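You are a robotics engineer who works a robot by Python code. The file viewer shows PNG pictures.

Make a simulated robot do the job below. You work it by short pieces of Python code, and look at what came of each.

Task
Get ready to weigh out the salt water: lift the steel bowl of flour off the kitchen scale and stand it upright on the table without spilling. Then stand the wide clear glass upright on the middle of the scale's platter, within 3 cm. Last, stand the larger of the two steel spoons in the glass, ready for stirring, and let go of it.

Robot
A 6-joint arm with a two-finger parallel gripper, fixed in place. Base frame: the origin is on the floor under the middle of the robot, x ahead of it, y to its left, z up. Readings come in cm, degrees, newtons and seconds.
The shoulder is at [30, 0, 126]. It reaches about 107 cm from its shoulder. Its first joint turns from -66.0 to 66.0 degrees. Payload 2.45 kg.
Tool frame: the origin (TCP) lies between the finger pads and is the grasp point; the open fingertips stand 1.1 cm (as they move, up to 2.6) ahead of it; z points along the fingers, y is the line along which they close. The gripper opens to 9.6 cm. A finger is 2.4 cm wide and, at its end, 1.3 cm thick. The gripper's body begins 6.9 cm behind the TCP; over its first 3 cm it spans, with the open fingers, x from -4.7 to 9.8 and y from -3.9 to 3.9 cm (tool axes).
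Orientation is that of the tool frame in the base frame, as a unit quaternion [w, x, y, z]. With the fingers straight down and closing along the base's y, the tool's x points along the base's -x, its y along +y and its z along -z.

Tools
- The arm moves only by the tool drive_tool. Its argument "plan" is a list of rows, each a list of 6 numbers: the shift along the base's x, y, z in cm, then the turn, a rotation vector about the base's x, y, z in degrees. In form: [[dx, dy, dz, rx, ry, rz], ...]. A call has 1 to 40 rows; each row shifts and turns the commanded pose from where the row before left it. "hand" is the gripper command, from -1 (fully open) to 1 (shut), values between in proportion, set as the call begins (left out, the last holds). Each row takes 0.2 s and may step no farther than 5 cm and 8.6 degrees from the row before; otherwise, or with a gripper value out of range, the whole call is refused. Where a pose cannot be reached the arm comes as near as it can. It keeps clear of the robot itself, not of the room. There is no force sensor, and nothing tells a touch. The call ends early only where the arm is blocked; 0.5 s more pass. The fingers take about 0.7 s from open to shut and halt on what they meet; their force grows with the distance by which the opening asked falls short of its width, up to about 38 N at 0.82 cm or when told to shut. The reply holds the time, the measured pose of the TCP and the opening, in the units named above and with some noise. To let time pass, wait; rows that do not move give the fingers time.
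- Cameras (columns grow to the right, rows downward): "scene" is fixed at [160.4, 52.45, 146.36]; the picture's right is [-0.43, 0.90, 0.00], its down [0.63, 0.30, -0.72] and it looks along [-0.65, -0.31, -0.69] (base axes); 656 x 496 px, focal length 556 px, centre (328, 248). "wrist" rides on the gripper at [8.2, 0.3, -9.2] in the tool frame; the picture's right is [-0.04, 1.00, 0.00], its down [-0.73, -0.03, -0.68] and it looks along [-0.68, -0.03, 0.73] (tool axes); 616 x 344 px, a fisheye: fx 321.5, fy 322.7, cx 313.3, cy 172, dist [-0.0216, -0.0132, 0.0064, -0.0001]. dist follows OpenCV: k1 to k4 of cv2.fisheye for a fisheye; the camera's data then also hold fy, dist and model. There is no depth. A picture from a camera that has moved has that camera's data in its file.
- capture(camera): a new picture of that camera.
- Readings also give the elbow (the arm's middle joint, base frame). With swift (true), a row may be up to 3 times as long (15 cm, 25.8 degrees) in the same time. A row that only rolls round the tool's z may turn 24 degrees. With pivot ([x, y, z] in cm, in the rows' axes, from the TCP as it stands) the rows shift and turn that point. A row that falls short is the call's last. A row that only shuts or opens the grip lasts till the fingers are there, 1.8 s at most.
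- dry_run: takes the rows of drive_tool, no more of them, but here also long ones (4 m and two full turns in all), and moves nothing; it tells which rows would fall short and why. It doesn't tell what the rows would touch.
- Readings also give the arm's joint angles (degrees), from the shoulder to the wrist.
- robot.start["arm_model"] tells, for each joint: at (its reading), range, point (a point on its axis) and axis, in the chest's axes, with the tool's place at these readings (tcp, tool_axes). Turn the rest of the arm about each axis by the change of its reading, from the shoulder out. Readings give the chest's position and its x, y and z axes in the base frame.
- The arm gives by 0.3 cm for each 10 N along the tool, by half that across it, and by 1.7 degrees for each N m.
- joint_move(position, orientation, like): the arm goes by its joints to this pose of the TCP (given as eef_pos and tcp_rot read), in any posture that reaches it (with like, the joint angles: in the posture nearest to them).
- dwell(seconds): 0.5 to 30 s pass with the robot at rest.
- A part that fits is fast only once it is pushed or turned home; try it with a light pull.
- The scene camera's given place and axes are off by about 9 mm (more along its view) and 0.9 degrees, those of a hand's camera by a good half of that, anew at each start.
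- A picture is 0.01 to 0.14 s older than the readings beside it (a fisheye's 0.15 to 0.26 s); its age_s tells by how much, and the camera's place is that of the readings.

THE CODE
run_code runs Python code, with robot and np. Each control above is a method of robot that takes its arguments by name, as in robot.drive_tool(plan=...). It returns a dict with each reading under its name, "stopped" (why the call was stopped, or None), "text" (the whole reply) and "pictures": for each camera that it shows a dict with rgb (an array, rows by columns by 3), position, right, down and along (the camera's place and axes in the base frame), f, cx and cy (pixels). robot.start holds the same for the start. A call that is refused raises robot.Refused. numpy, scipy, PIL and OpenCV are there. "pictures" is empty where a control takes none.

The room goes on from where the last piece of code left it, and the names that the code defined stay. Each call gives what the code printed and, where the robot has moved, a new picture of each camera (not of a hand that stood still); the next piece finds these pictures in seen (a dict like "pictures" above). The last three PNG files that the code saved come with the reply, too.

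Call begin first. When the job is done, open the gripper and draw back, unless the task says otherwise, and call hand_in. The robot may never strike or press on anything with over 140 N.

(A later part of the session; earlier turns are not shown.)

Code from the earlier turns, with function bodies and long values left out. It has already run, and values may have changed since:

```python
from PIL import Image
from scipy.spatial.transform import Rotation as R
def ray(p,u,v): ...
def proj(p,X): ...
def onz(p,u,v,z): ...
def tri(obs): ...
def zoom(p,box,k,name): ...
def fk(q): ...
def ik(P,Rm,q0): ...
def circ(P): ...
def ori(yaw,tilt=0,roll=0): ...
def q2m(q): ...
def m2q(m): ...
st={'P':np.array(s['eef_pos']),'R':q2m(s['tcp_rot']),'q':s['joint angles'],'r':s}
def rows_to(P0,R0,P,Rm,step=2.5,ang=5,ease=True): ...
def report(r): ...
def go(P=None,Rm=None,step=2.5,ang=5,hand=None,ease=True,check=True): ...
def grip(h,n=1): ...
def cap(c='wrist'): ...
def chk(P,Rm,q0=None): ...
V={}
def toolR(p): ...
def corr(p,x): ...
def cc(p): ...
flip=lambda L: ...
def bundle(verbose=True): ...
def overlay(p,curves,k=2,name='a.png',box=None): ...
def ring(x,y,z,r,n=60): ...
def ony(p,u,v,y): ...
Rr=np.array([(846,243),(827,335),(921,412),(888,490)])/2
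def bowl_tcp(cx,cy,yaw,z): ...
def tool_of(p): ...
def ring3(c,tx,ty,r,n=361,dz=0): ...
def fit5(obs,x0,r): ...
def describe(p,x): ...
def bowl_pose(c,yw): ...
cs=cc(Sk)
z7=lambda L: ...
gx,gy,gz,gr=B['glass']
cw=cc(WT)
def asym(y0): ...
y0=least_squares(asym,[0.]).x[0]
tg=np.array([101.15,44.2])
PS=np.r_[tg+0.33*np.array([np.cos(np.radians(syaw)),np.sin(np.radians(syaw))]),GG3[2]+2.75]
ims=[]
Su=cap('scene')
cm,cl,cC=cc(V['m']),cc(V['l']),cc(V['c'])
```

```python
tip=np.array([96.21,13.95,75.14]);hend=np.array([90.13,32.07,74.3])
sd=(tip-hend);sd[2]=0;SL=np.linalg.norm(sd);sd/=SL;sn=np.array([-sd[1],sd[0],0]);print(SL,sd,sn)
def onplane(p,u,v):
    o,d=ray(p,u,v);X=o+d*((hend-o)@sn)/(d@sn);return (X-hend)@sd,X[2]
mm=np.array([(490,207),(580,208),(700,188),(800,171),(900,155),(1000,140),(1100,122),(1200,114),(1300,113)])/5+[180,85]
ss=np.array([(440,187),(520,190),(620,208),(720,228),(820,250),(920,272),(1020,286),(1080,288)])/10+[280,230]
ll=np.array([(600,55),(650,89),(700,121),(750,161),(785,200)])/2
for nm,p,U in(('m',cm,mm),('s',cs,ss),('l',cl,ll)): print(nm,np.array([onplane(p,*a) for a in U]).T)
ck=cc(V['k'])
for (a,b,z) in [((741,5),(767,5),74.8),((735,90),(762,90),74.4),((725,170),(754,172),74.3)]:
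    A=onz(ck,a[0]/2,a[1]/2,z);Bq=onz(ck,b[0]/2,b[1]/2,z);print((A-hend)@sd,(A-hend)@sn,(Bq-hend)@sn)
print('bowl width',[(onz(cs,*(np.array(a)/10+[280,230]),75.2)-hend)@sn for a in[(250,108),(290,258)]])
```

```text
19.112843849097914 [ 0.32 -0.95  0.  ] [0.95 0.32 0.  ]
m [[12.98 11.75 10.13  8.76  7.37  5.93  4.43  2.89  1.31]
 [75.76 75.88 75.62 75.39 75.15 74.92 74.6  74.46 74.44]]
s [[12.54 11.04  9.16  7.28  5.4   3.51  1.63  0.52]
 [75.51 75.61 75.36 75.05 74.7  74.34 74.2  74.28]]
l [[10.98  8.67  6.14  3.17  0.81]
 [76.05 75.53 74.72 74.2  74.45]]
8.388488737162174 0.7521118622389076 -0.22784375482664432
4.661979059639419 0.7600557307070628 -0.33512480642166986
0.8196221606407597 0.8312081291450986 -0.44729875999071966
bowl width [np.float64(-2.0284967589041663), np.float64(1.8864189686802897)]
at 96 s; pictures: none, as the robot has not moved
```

```python
def onx(p,u,v,x):
    o,d=ray(p,u,v);return o+d*(x-o[0])/d[0]
print('closed tip',onx(cw,311.7,102.7,1.2),'open tip',onx(cw,*Rr[0],1.2))
AL=10
zt=np.sin(np.radians(AL))*sd+np.array([0,0,-np.cos(np.radians(AL))])
xt=-(np.cos(np.radians(AL))*sd+np.array([0,0,np.sin(np.radians(AL))]))
RP=np.c_[xt,np.cross(zt,xt),zt]
gp=hend+5.2*sd+0.12*sn;gp[2]=74.72
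TP=gp-2.15*zt
print(TP,'lowest corner',TP[2]-2.6*np.cos(np.radians(AL))-1.2*np.sin(np.radians(AL)))
q=chk(TP,RP,[-25,30,0,80,0,-100,90]);q=chk(TP+[0,0,6],RP,q);qq=q
tip_t=RP.T@(tip+0.05*sn-TP);print('tip in tool',tip_t)
gc=np.array([101.05,44.35])
for yw in (45,55,65,75):
    for tl,zt_ in((60,89),(60,78),(42,78)):
        Rm=ori(yw,tl,180);e=-np.array([np.cos(np.radians(yw)),np.sin(np.radians(yw))])
        T=np.r_[gc+2.5*e,zt_];print(yw,tl,end=' ');q=chk(T-Rm@tip_t,Rm,[-30,50,0,60,30,-60,140])
```

```text
closed tip [1.2  0.3  2.08] open tip [1.2  4.55 0.53]
[91.78 27.53 76.84] lowest corner 74.0684586979442
[91.78 27.53 76.84] q [ -27.22   35.33    0.     70.24  -10.34 -106.83   95.78] err 0.00 elbow [55.75 13.28 92.02]
[91.78 27.53 82.84] q [ -27.22   37.34    0.     75.59  -10.84 -114.06   94.34] err 0.00 elbow [56.79 13.81 93.06]
tip in tool [-13.77  -0.07   4.15]
45 60 [101.66  44.86 103.01] q [-28.28  39.78   0.    85.92  15.63 -67.55 165.36] err 0.00 elbow [57.74 14.96 94.38]
45 60 [101.66  44.86  92.01] q [-28.28  33.84   0.    79.4   17.56 -55.61 161.32] err 0.00 elbow [54.71 13.33 91.28]
45 42 [104.61  47.81  90.3 ] q [-30.17  47.17   0.    60.48  10.72 -66.98 164.64] err 0.00 elbow [60.52 17.78 98.71]
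55 60 [101.56  44.96 103.01] q [-25.75  41.26   0.    83.08  26.75 -70.   154.58] err 0.00 elbow [59.1  14.07 95.21]
55 60 [101.56  44.96  92.01] q [-25.75  35.53   0.    76.44  29.54 -59.09 148.13] err 0.00 elbow [56.19 12.66 92.12]
55 42 [103.95  48.37  90.3 ] q [-28.94  48.2    0.    58.5   18.38 -68.77 153.17] err 0.00 elbow [61.32 17.35 99.36]
65 60 [101.45  45.04 103.01] q [-23.56  43.52   0.    78.69  36.69 -73.57 144.29] err 0.00 elbow [60.71 13.42 96.51]
65 60 [101.45  45.04  92.01] q [-23.56  38.12   0.    71.82  39.65 -63.91 136.16] err 0.00 elbow [58.03 12.25 93.48]
65 42 [103.21  48.81  90.3 ] q [-27.83  49.81   0.    55.41  25.25 -71.36 142.04] err 0.00 elbow [ 62.29  17.08 100.37]
75 60 [101.32  45.1  103.01] q [-21.8   46.57   0.    72.73  45.14 -78.01 134.46] err 0.00 elbow [62.52 13.03 98.34]
75 60 [101.32  45.1   92.01] q [-21.8   41.63   0.    65.44  47.73 -69.56 125.24] err 0.00 elbow [60.19 12.09 95.42]
75 42 [102.4   49.12  90.3 ] q [-26.89  52.03   0.    51.08  31.11 -74.54 131.22] err 0.00 elbow [ 63.43  16.99 101.81]
at 96 s; pictures: none, as the robot has not moved
```

```python
go([93,28,90],ori(24,20,0),hand=0.38)
go([92.5,27.5,87],ori(20,15,90),ang=8)
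go(TP+[0,0,4],RP,step=1.5,ang=4)
V['v']=cap()
line=np.array([hend+s_*sd+0.12*sn+[0,0,np.interp(s_,[0,2,3.5,5.4,7.3,11,12.8,19.1],[74.33,74.3,74.4,74.75,75.1,75.7,75.65,75.14])-hend[2]] for s_ in np.arange(0,19.2,1)])
overlay(V['v'],[line],2,'a.png')
```

```text
t 98.5 pos [92.75, 28.21, 90.02] err [-0.25  0.21  0.02] rot err [0.17 0.01 0.29] open 2.95 q [-24.2, 31.9, 0.0, 95.4, 0.1, -107.1, 0.1] elbow [54.77, 10.78, 90.29] stopped None
t 101.8 pos [92.36, 27.72, 87.08] err [-0.14  0.22  0.08] rot err [-0.24 -0.14  0.08] open 2.95 q [-24.4, 32.0, 0.0, 91.2, -1.6, -108.1, 93.7] elbow [54.72, 11.32, 90.34] stopped None
t 103.7 pos [91.76, 27.75, 80.86] err [-0.02  0.22  0.02] rot err [-0.19 -0.04  0.08] open 2.95 q [-27.5, 36.2, 0.0, 75.1, -10.8, -112.4, 94.8] elbow [55.99, 13.55, 92.77] stopped None
at 104 s; pictures: scene, wrist, a.png
```

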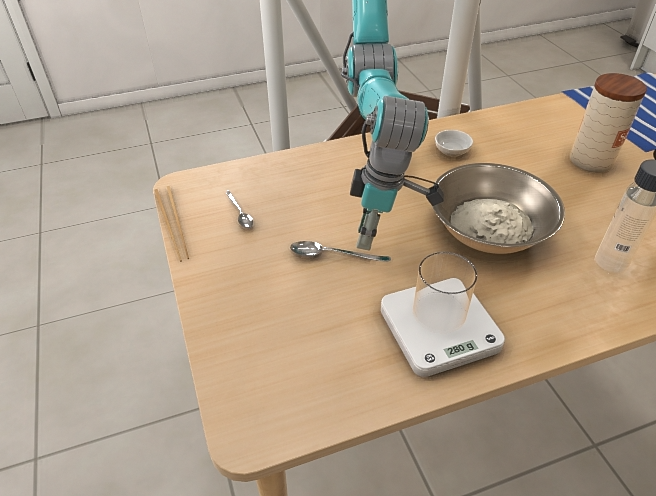

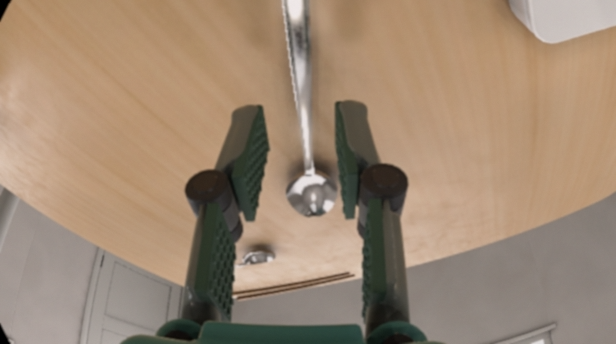

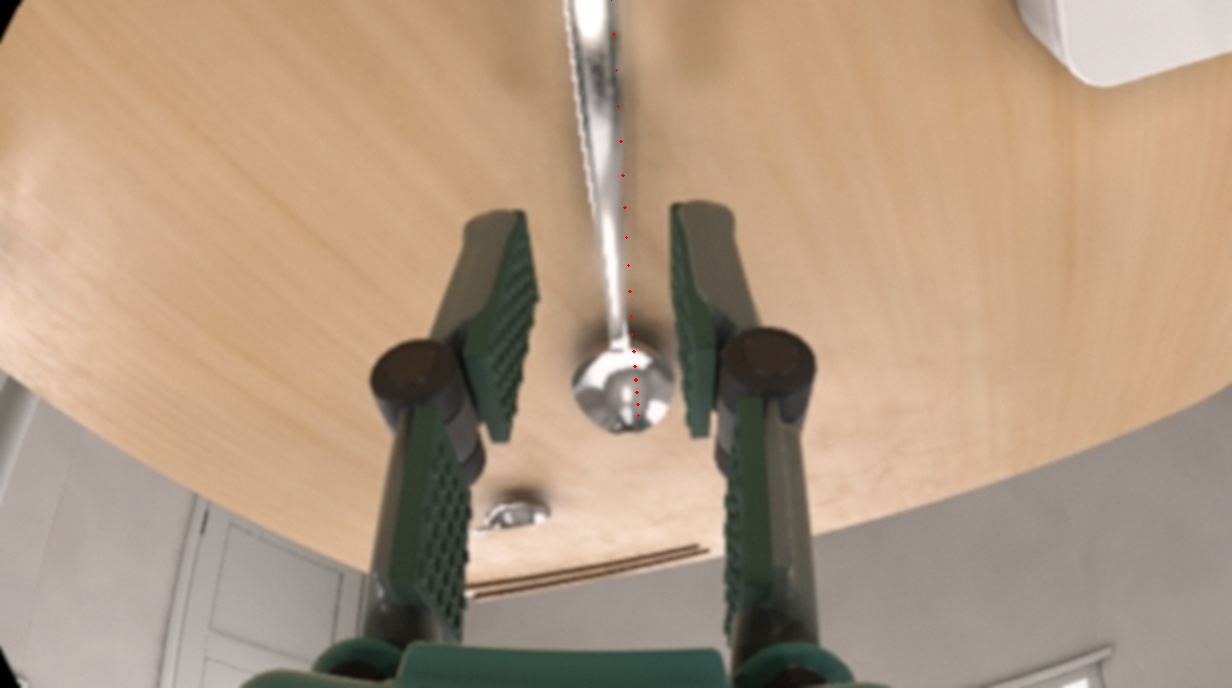

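```python
cv_=cc(V['v']);Pm,Rm=tool_of(V['v'])
for (u_,v_,z) in [(590,10,74.4),(597,100,74.8),(607,200,75.3),(619,335,75.65),(624,390,75.2)]:
    X=onz(cv_,u_/2,v_/2,z);print(X,(X-hend)@sd,(X-hend)@sn,Rm.T@(X-Pm))
X=onz(cv_,597/2,100/2,74.8);dy=(Rm.T@(X-Pm))[1]-y0;print(dy)
TP2=TP+dy*RP[:,1]
go(TP2+[0,0,1.2],RP,step=0.8)
V['w']=cap()
zoom(V['w'],(200,0,420,260),4,'a.png')
go(TP2+[0,0,0.2],RP,step=0.4)
V['x']=cap()
zoom(V['x'],(200,0,420,260),4,'b.png')
zoom(cap('scene'),(280,170,460,290),6,'c.png')
```

```text
[90.15 30.77 74.4 ] 1.2446388723117023 -0.39134459374926484 [ 4.44 -0.32  5.87]
[90.9  28.55 74.8 ] 3.5798214185381023 -0.3928631496851045 [ 2.07 -0.32  5.88]
[91.87 25.82 75.3 ] 6.4814915972666185 -0.33918008579041947 [-0.88 -0.28  5.9 ]
[93.63 20.57 75.65] 12.018750975736118 -0.3391850680944186 [-6.39 -0.29  6.52]
[94.88 16.7  75.2 ] 16.08371731928827 -0.38788682167670263 [-10.31  -0.34   7.68]
-0.10120870439484692
t 105.4 pos [91.47, 27.61, 77.97] err [-0.21  0.11 -0.07] rot err [-0.19 -0.04  0.08] open 2.95 q [-27.5, 35.1, 0.0, 72.7, -10.6, -109.0, 95.5] elbow [55.88, 13.17, 92.07] stopped None
t 106.7 pos [91.43, 27.58, 77.12] err [-0.25  0.08  0.08] rot err [-0.19 -0.04  0.08] open 2.95 q [-27.5, 34.6, 0.0, 72.2, -10.5, -108.0, 95.8] elbow [55.27, 13.1, 91.79] stopped None
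at 107 s; pictures: scene, wrist, a.png, b.png, c.png
```

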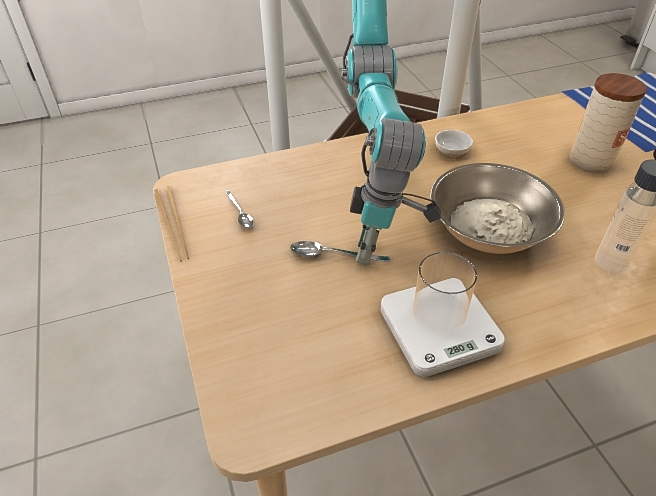

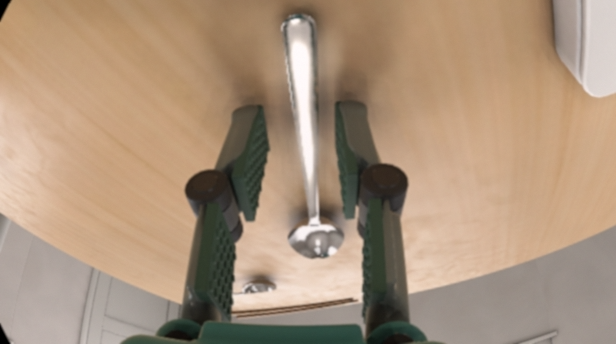

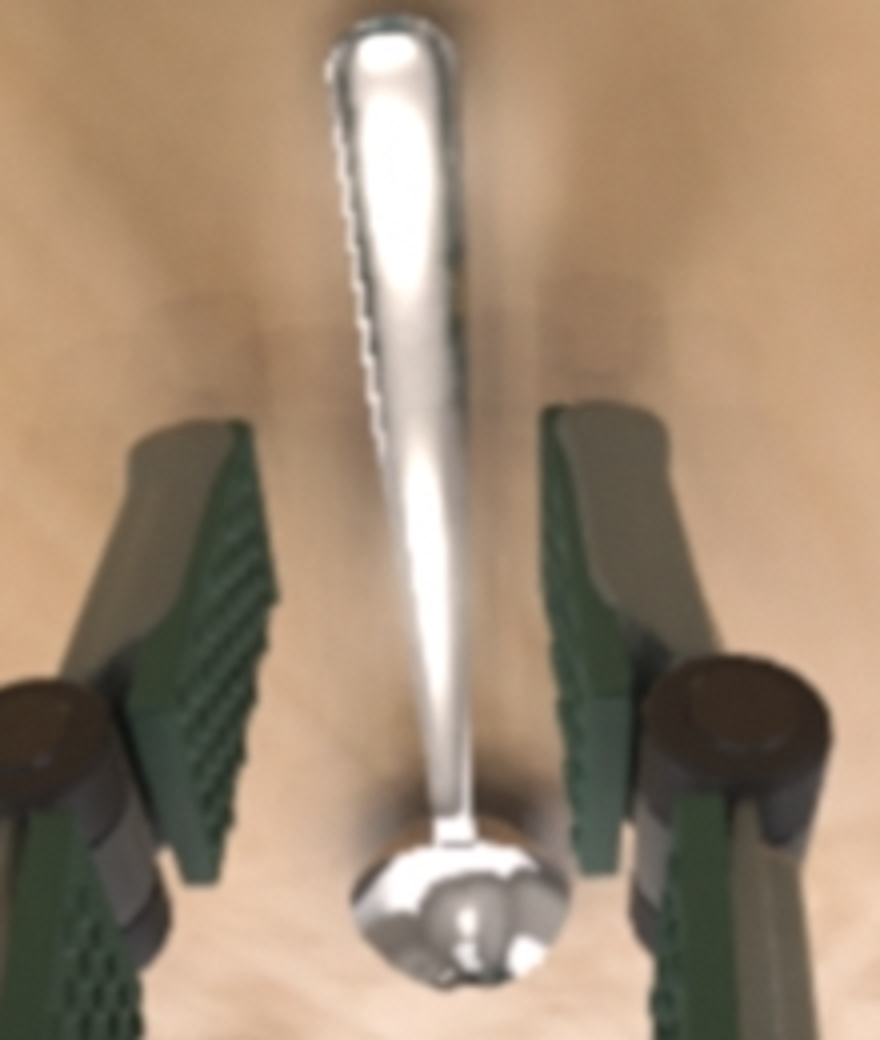

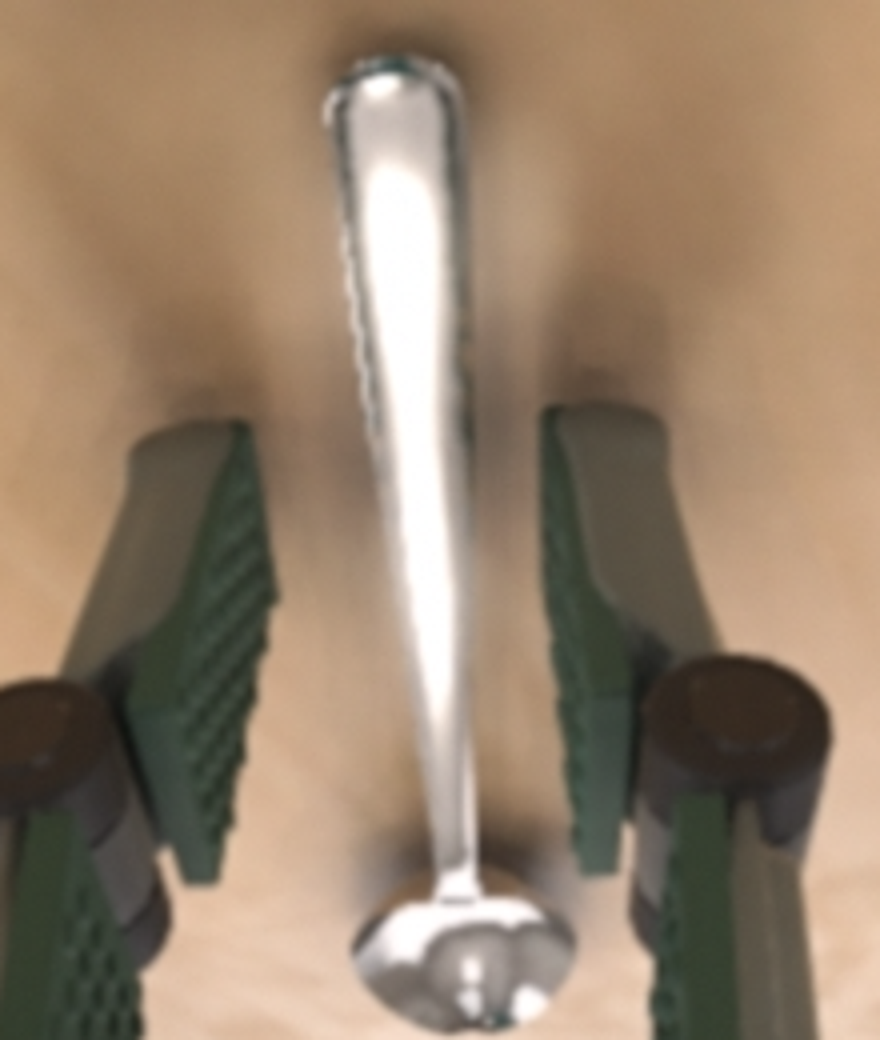

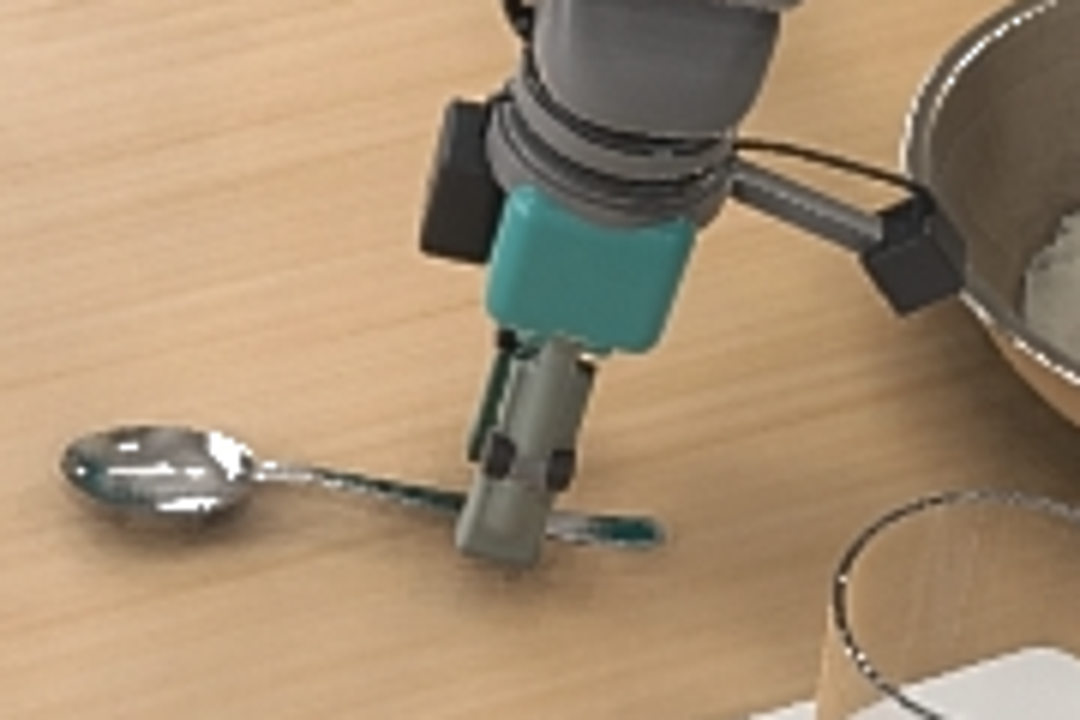

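```python
TP3=TP2+0.22*RP[:,1]+[0,0,-0.05]
go(TP3,RP)
grip(0.68,3)
zoom(cap(),(200,0,420,260),4,'a.png')
grip(1.0,4)
zoom(cap(),(200,0,420,260),4,'b.png')
zoom(cap('scene'),(280,170,460,290),6,'c.png')
```

```text
t 107.4 pos [91.63, 27.74, 76.93] err [-0.26  0.17  0.14] rot err [-0.19 -0.04  0.08] open 2.95 q [-27.5, 35.0, 0.0, 71.2, -10.5, -107.4, 95.8] elbow [55.66, 12.76, 91.98] stopped None
t 108.5 pos [91.62, 27.75, 76.88] err [-0.27  0.18  0.09] rot err [-0.19 -0.04  0.08] open 1.54 q [-27.5, 35.0, 0.0, 71.1, -10.5, -107.4, 95.9] elbow [55.66, 12.76, 91.98] stopped None
t 110.1 pos [91.61, 27.76, 76.88] err [-0.28  0.19  0.09] rot err [-0.09 -0.11 -0.01] open 1.13 q [-27.5, 34.8, 0.0, 71.3, -10.5, -107.2, 95.9] elbow [55.5, 13.57, 92.04] stopped None
at 110 s; pictures: scene, wrist, a.png, b.png, c.png
```

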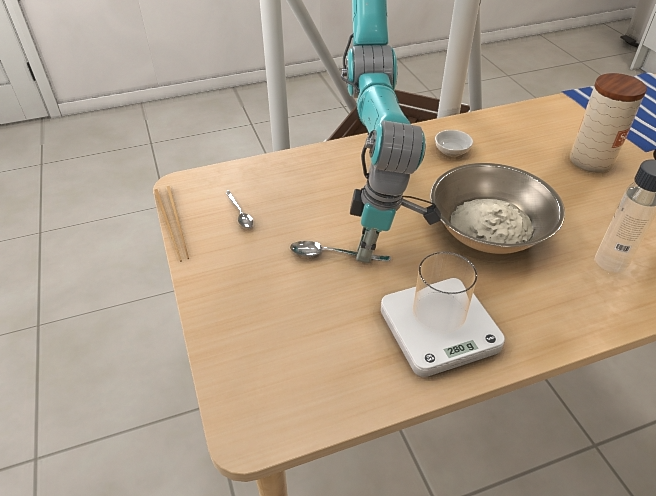

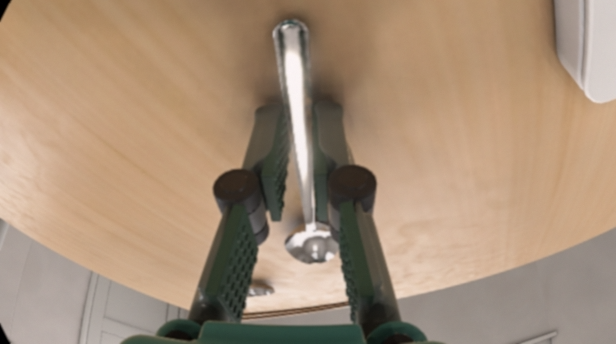

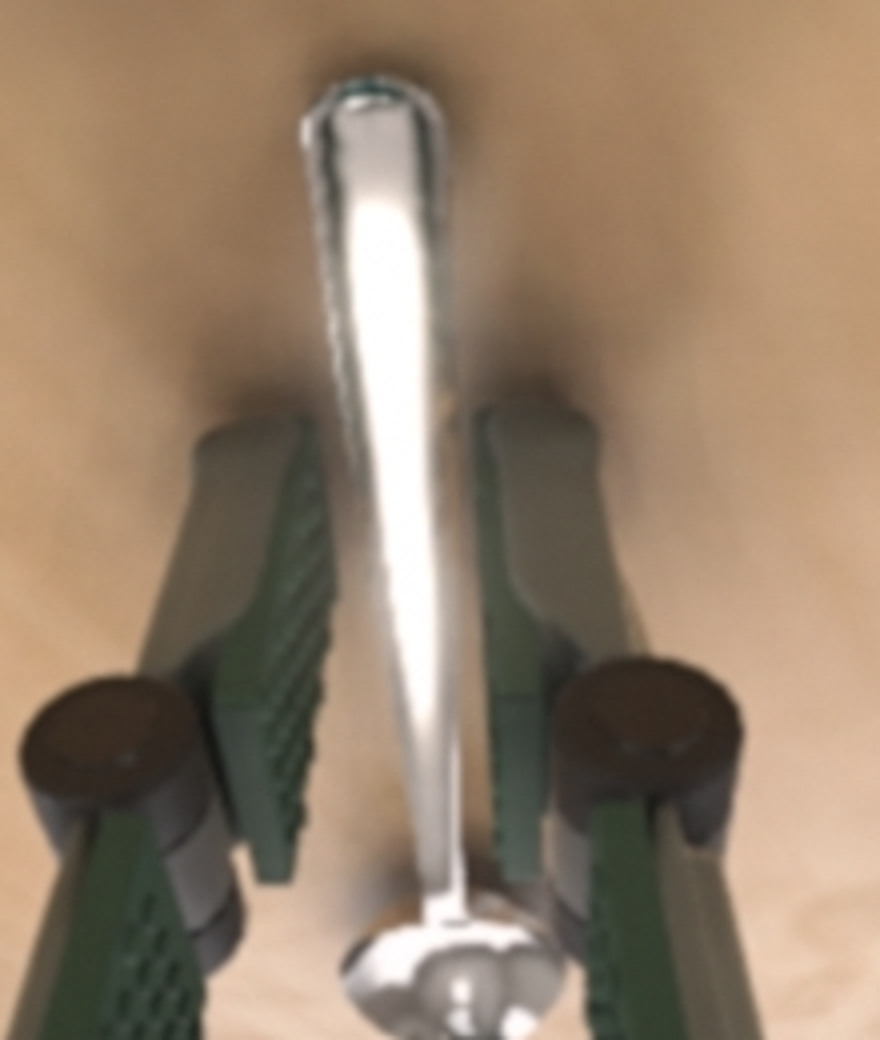

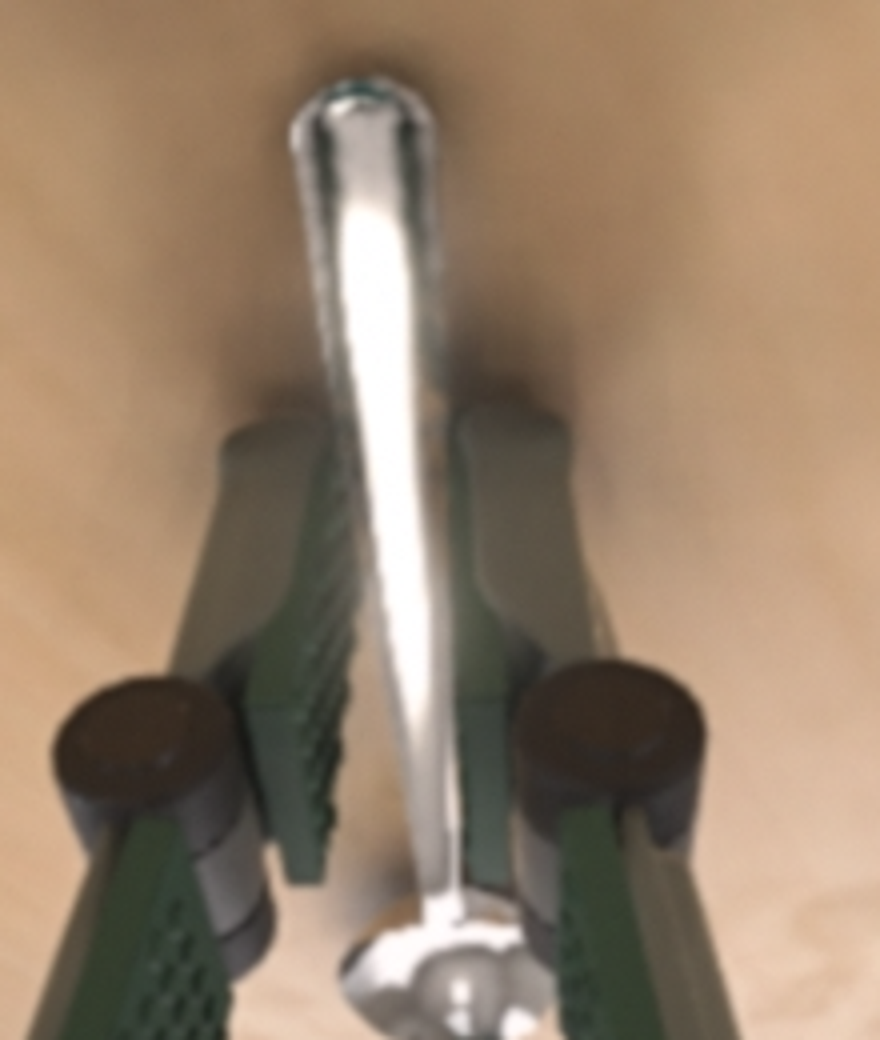

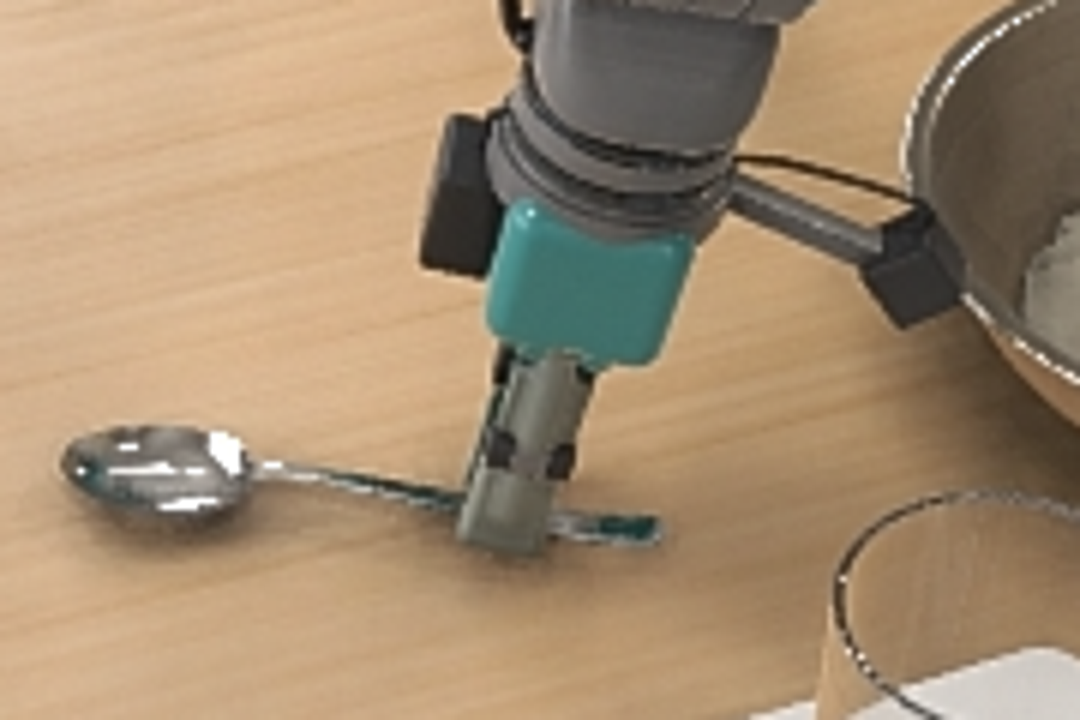

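```python
Vy=cap();PmY,RmY=tool_of(Vy)
go(TP3+[0,0,2.0],RP,step=0.4)
for i in range(3):
    r=robot.dwell(seconds=0.5);print(r['time_s'],r['opening'])
Vz=cap()
zoom(Vz,(200,0,420,300),3,'b.png')
zoom(cap('scene'),(280,170,460,290),6,'c.png')
```

```text
t 111.9 pos [91.73, 27.84, 78.96] err [-0.16  0.27  0.17] rot err [ 0.07 -0.08 -0.  ] open 1.13 q [-27.5, 35.4, 0.0, 73.4, -10.6, -109.8, 95.4] elbow [55.97, 13.32, 92.22] stopped None
112.4 1.13
112.9 1.13
113.4 1.13
at 113 s; pictures: scene, wrist, b.png, c.png
```

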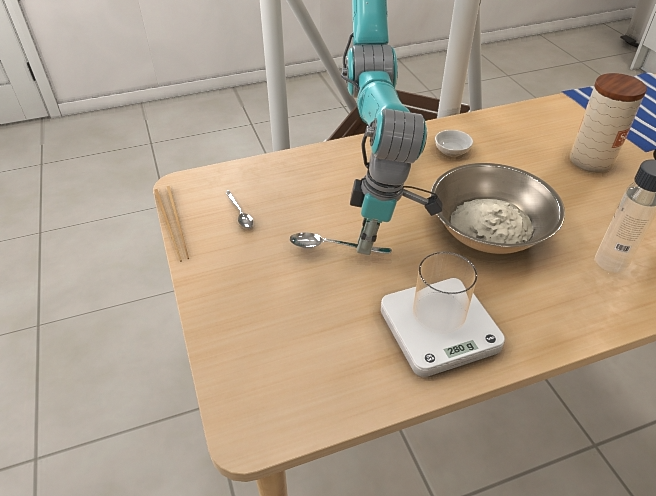

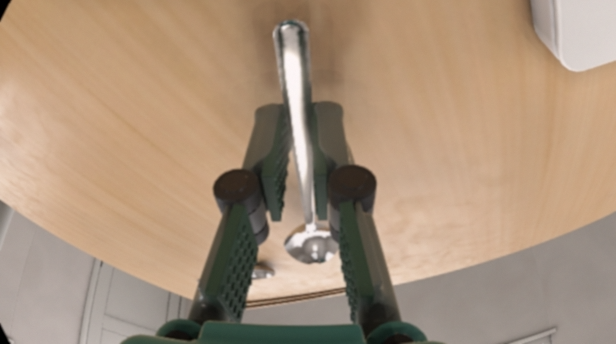

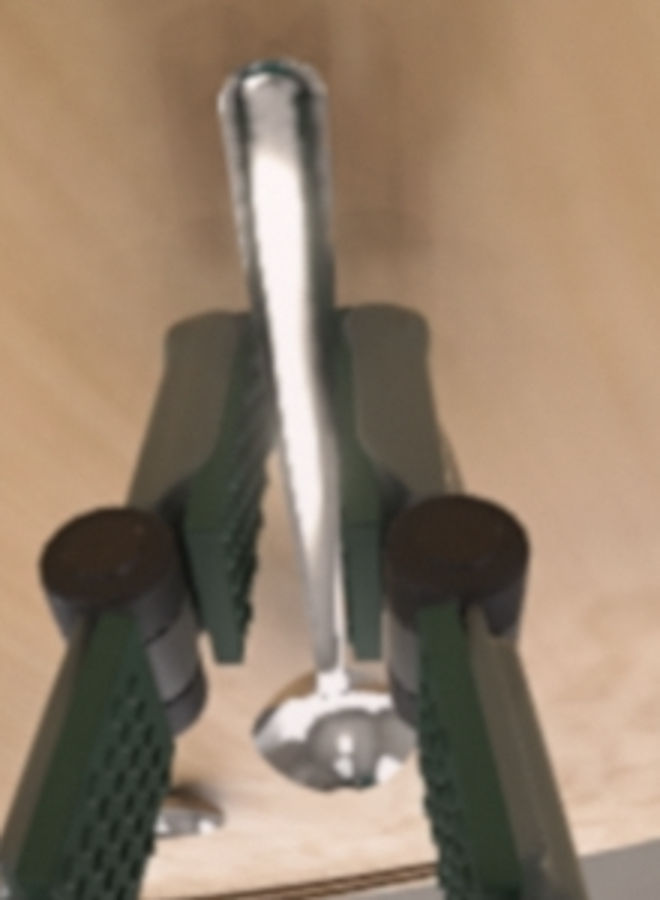

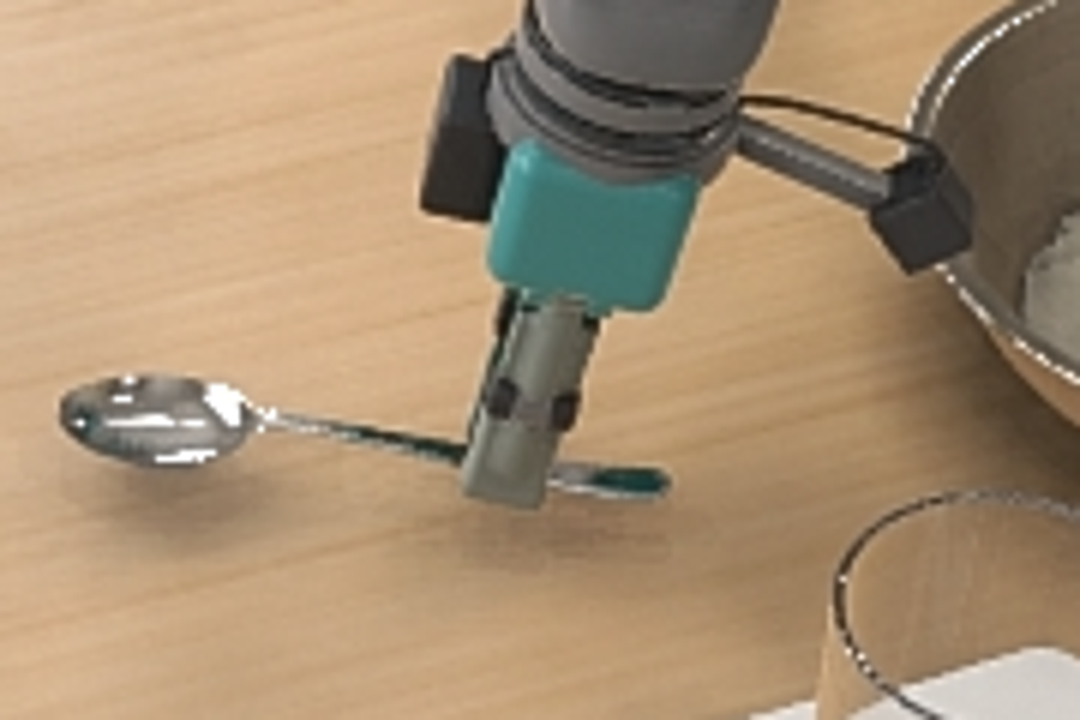

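```python
tip_t=RmY.T@(tip-0.3*sn-PmY);print(tip_t)
tip_t[1]=0.0
def tip_path(T1,R1,n):
    R0=st['R'];T0=st['P']+R0@tip_t;rv=R.from_matrix(R1@R0.T).as_rotvec()
    out=[]
    for i in range(1,n+1):
        a=i/n;a=a*a*(3-2*a)
        Rm=R.from_rotvec(rv*a).as_matrix()@R0;T=T0+(np.array(T1)-T0)*a
        out.append((T-Rm@tip_t,Rm))
    return out
def run_path(path,dry=False):
    rows=[];P,Rm=st['P'],st['R'];q=st['q']
    for p,m in path:
        rows.append(list(map(float,np.r_[p-P,R.from_matrix(m@Rm.T).as_rotvec(degrees=True)])));P,Rm=p,m
        q,e=ik(p,m,q)
        if e>.3: raise Exception(f'IK fail {p} {q} {e}')
        if dry: print(p,q,'cam',p+m@np.array([8.2,0,-9.2]),'elbow',fk(q)[2][3])
    if dry: return
    r=robot.drive_tool(plan=rows)
    if r['stopped']:
        print(r['text']);st['P']=np.array(r['eef_pos']);st['R']=q2m(r['tcp_rot']);raise Exception('stopped')
    st['P'],st['R']=P,Rm;report(r)
YW=60
run_path(tip_path([97,22,78.5],ori(YW,60,180),8),dry=True)
```

```text
[-14.1   -0.4    4.16]
[92.34 27.96 79.57] [ -26.48   36.4     0.     72.61   -7.69 -108.86   97.36] cam [89.51 36.8  87.67] elbow [56.48 13.22 92.57]
[93.5  28.73 81.62] [ -24.45   37.01    0.     74.76   -0.43 -107.77  102.73] cam [91.24 36.56 90.87] elbow [57.26 12.42 92.89]
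[95.04 29.22 84.47] [ -21.33   37.04    0.     78.18    9.52 -105.1   110.22] cam [93.4  35.28 95.07] elbow [57.91 10.92 92.91]
[96.56 28.95 87.46] [ -17.55   35.85    0.     82.4    20.2  -100.31  118.37] cam [95.33 32.64 99.15] elbow [57.91  8.83 92.29]
[97.73 27.94 89.98] [-13.76  33.37   0.    86.68  29.9  -93.56 125.71] cam [ 96.55  29.03 102.2 ] elbow [57.    6.61 91.05]
[98.41 26.59 91.68] [-10.68  30.24   0.    90.19  37.51 -86.1  131.18] cam [ 96.97  25.38 103.86] elbow [55.4   4.78 89.57]
[98.67 25.44 92.54] [ -8.73  27.53   0.    92.43  42.48 -79.97 134.41] cam [ 96.9   22.67 104.42] elbow [53.82  3.65 88.39]
[98.72 24.98 92.79] [ -8.07  26.42   0.    93.21  44.3  -77.46 135.49] cam [ 96.79  21.63 104.49] elbow [53.13  3.26 87.92]
at 113 s; pictures: none, as the robot has not moved
```

```python
run_path(tip_path([97,22,78.5],ori(YW,60,180),28))
Va=cap();Sa=cap('scene')
def spoon_pts(P,Rm): return np.array([P+Rm@tip_t])
Pm,Rm=tool_of(Va)
overlay(Sa,[spoon_pts(Pm,Rm)],4,'a.png',(260,100,480,330))
overlay(Va,[spoon_pts(Pm,Rm)],3,'b.png',(200,0,420,300))
```

```text
t 119.2 pos [98.55, 25.14, 92.76] err [-0.17  0.16 -0.03] rot err [-0.3   0.01 -0.03] open 1.13 q [-8.3, 26.0, 0.0, 94.3, 43.9, -77.9, 136.0] elbow [53.19, 3.17, 87.54] stopped None
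at 119 s; pictures: scene, wrist, a.png, b.png
```

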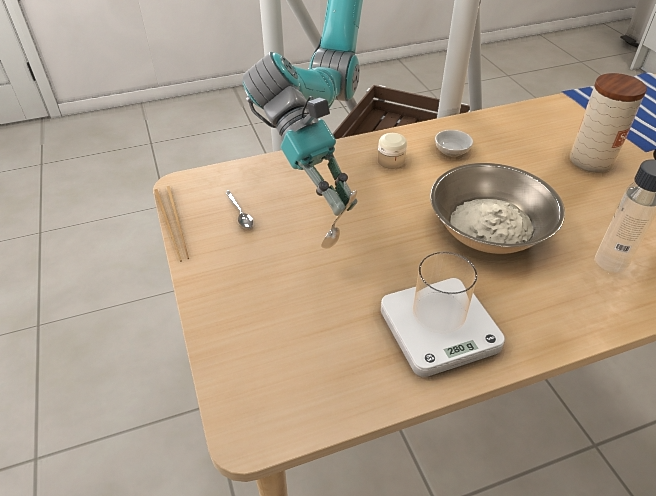

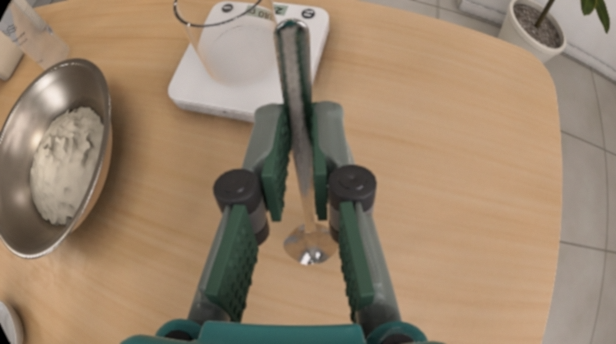

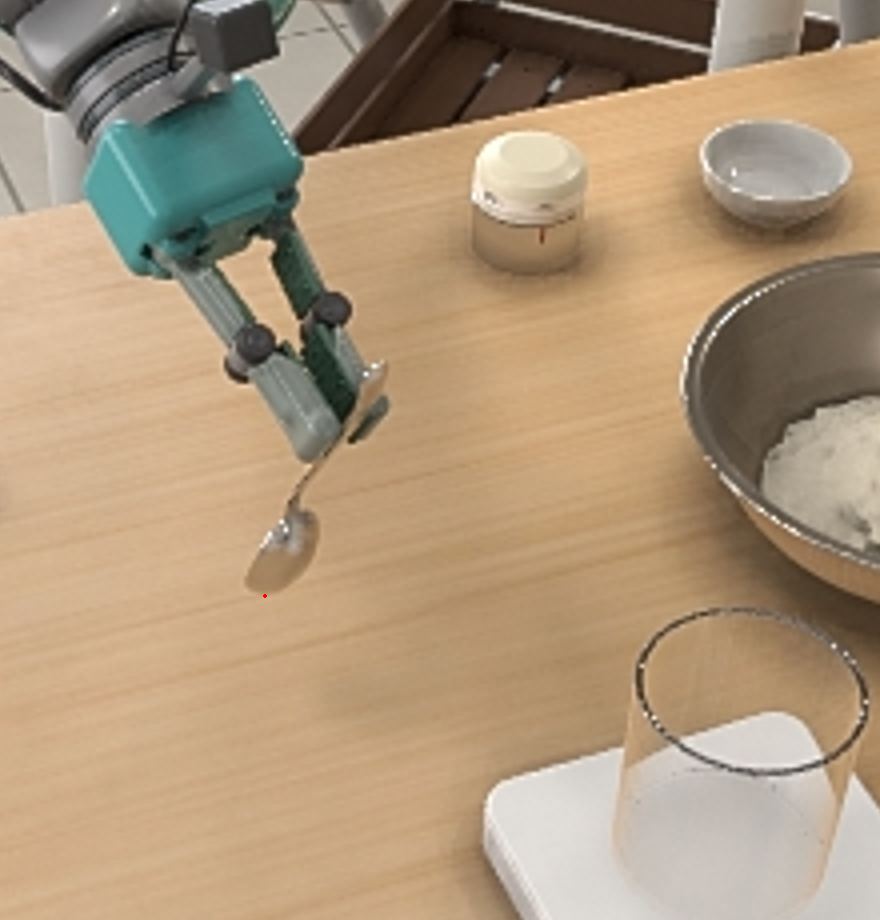

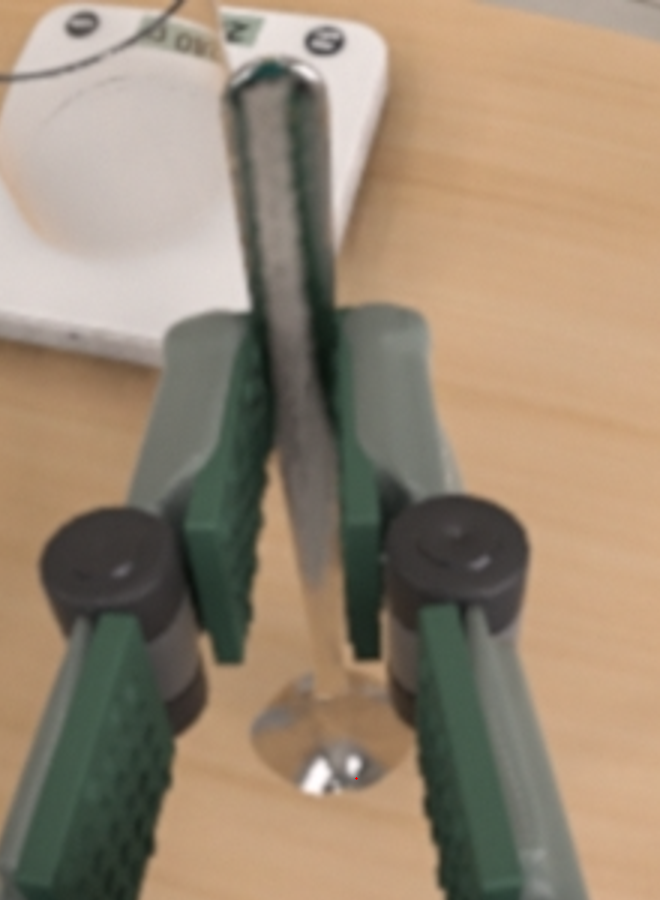

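```python
X,e=tri([(cc(Sa),252/4+260,591/4+100),(cc(Va),333/3+200,792/3)]);print(X,e,Rm.T@(X-Pm))
tip_t=np.array([-13.95,-0.25,3.8])
ev=-np.array([np.cos(np.radians(YW)),np.sin(np.radians(YW))])
RI=ori(YW,60,180)
run_path(tip_path([98,30,89.3],RI,14))
run_path(tip_path(np.r_[gc+1.2*ev,89.3],RI,14))
Va=cap();Sa=cap('scene');Pm,Rm=tool_of(Va)
overlay(Sa,[spoon_pts(Pm,Rm),ring(*gc,86.7,4.28)],4,'a.png',(350,100,550,390))
overlay(Va,[spoon_pts(Pm,Rm),ring(*gc,86.7,4.28)],3,'b.png',(160,40,460,340))
```

```text
[96.5  21.66 78.5 ] [np.float64(0.461518450607019), np.float64(0.46151845060702834)] [-14.58  -0.24   3.76]
t 122.4 pos [99.89, 33.28, 103.36] err [-0.17  0.21  0.08] rot err [-0.25  0.04 -0.12] open 1.13 q [-15.5, 36.1, 0.0, 94.1, 37.7, -81.5, 147.0] elbow [58.4, 8.01, 92.77] stopped None
t 125.7 pos [102.47, 46.43, 103.2] err [-0.04  0.05 -0.08] rot err [-0.3   0.01 -0.03] open 1.13 q [-25.5, 44.0, 0.0, 78.6, 31.2, -70.7, 149.5] elbow [60.92, 14.49, 96.53] stopped None
at 126 s; pictures: scene, wrist, a.png, b.png
```

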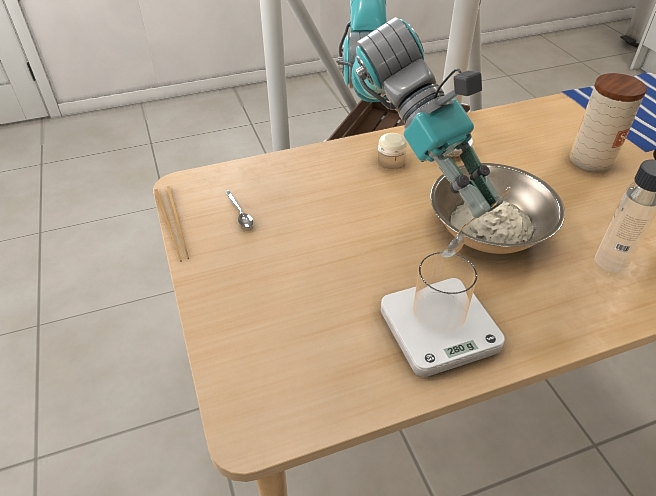

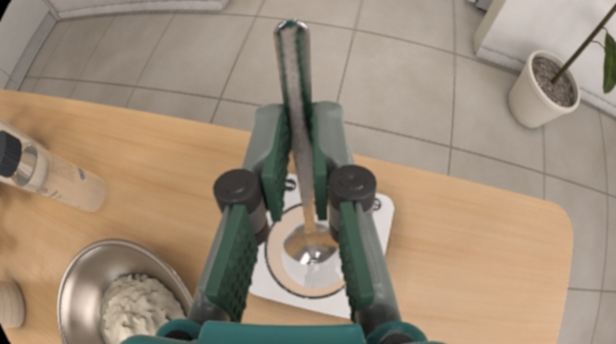

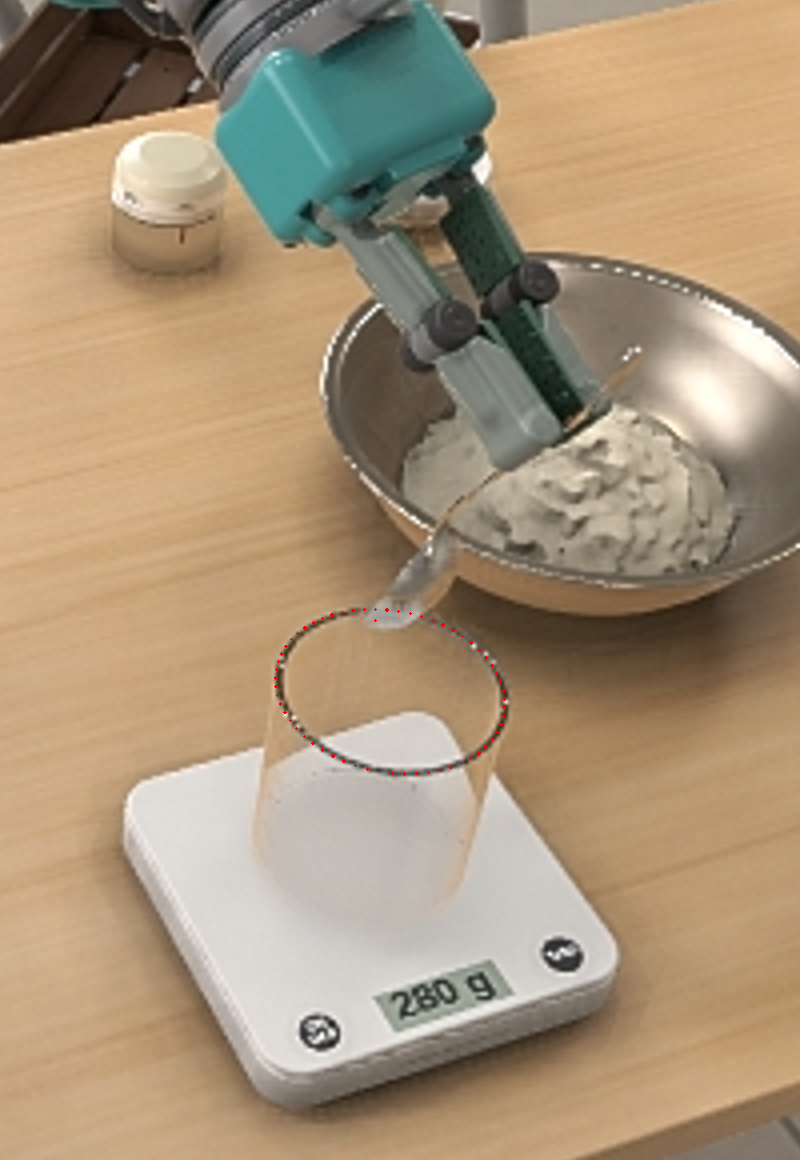

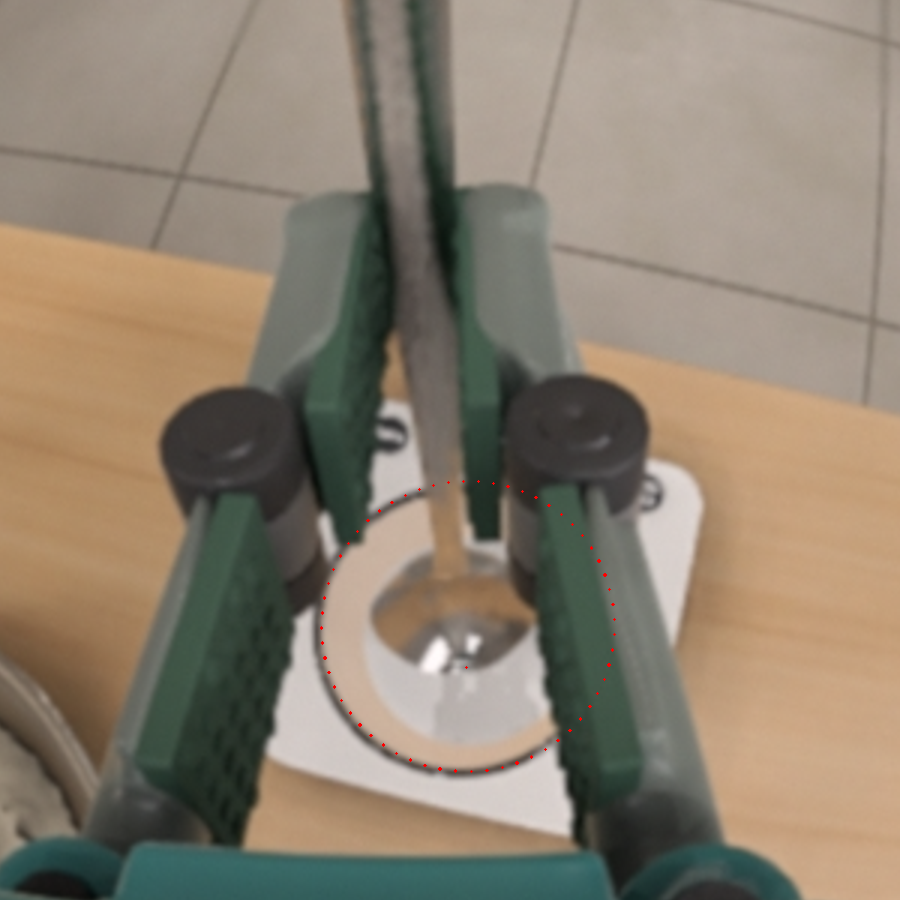

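```python
run_path(tip_path(np.r_[gc+1.6*ev,79.4],RI,14))
run_path(tip_path(np.r_[gc+3.0*ev,78.8],ori(YW,46,180),10))
robot.dwell(seconds=0.5)
Va=cap();Sa=cap('scene');Pm,Rm=tool_of(Va)
overlay(Sa,[spoon_pts(Pm,Rm)],6,'a.png',(370,200,530,385))
overlay(Va,[spoon_pts(Pm,Rm),ring(*gc,86.7,4.28)],3,'b.png',(160,0,460,340))
```

```text
t 128.8 pos [102.19, 46.17, 93.29] err [-0.12  0.14 -0.09] rot err [-0.3   0.01 -0.03] open 1.13 q [-25.3, 38.5, 0.0, 73.7, 33.8, -62.0, 143.2] elbow [57.65, 13.35, 93.38] stopped None
t 131.0 pos [103.12, 47.91, 91.49] err [-0.13  0.26  0.02] rot err [-0.02  0.08 -0.16] open 1.13 q [-27.6, 45.7, 0.0, 63.9, 24.1, -70.1, 147.7] elbow [60.77, 15.85, 97.77] stopped None
at 132 s; pictures: scene, wrist, a.png, b.png
```

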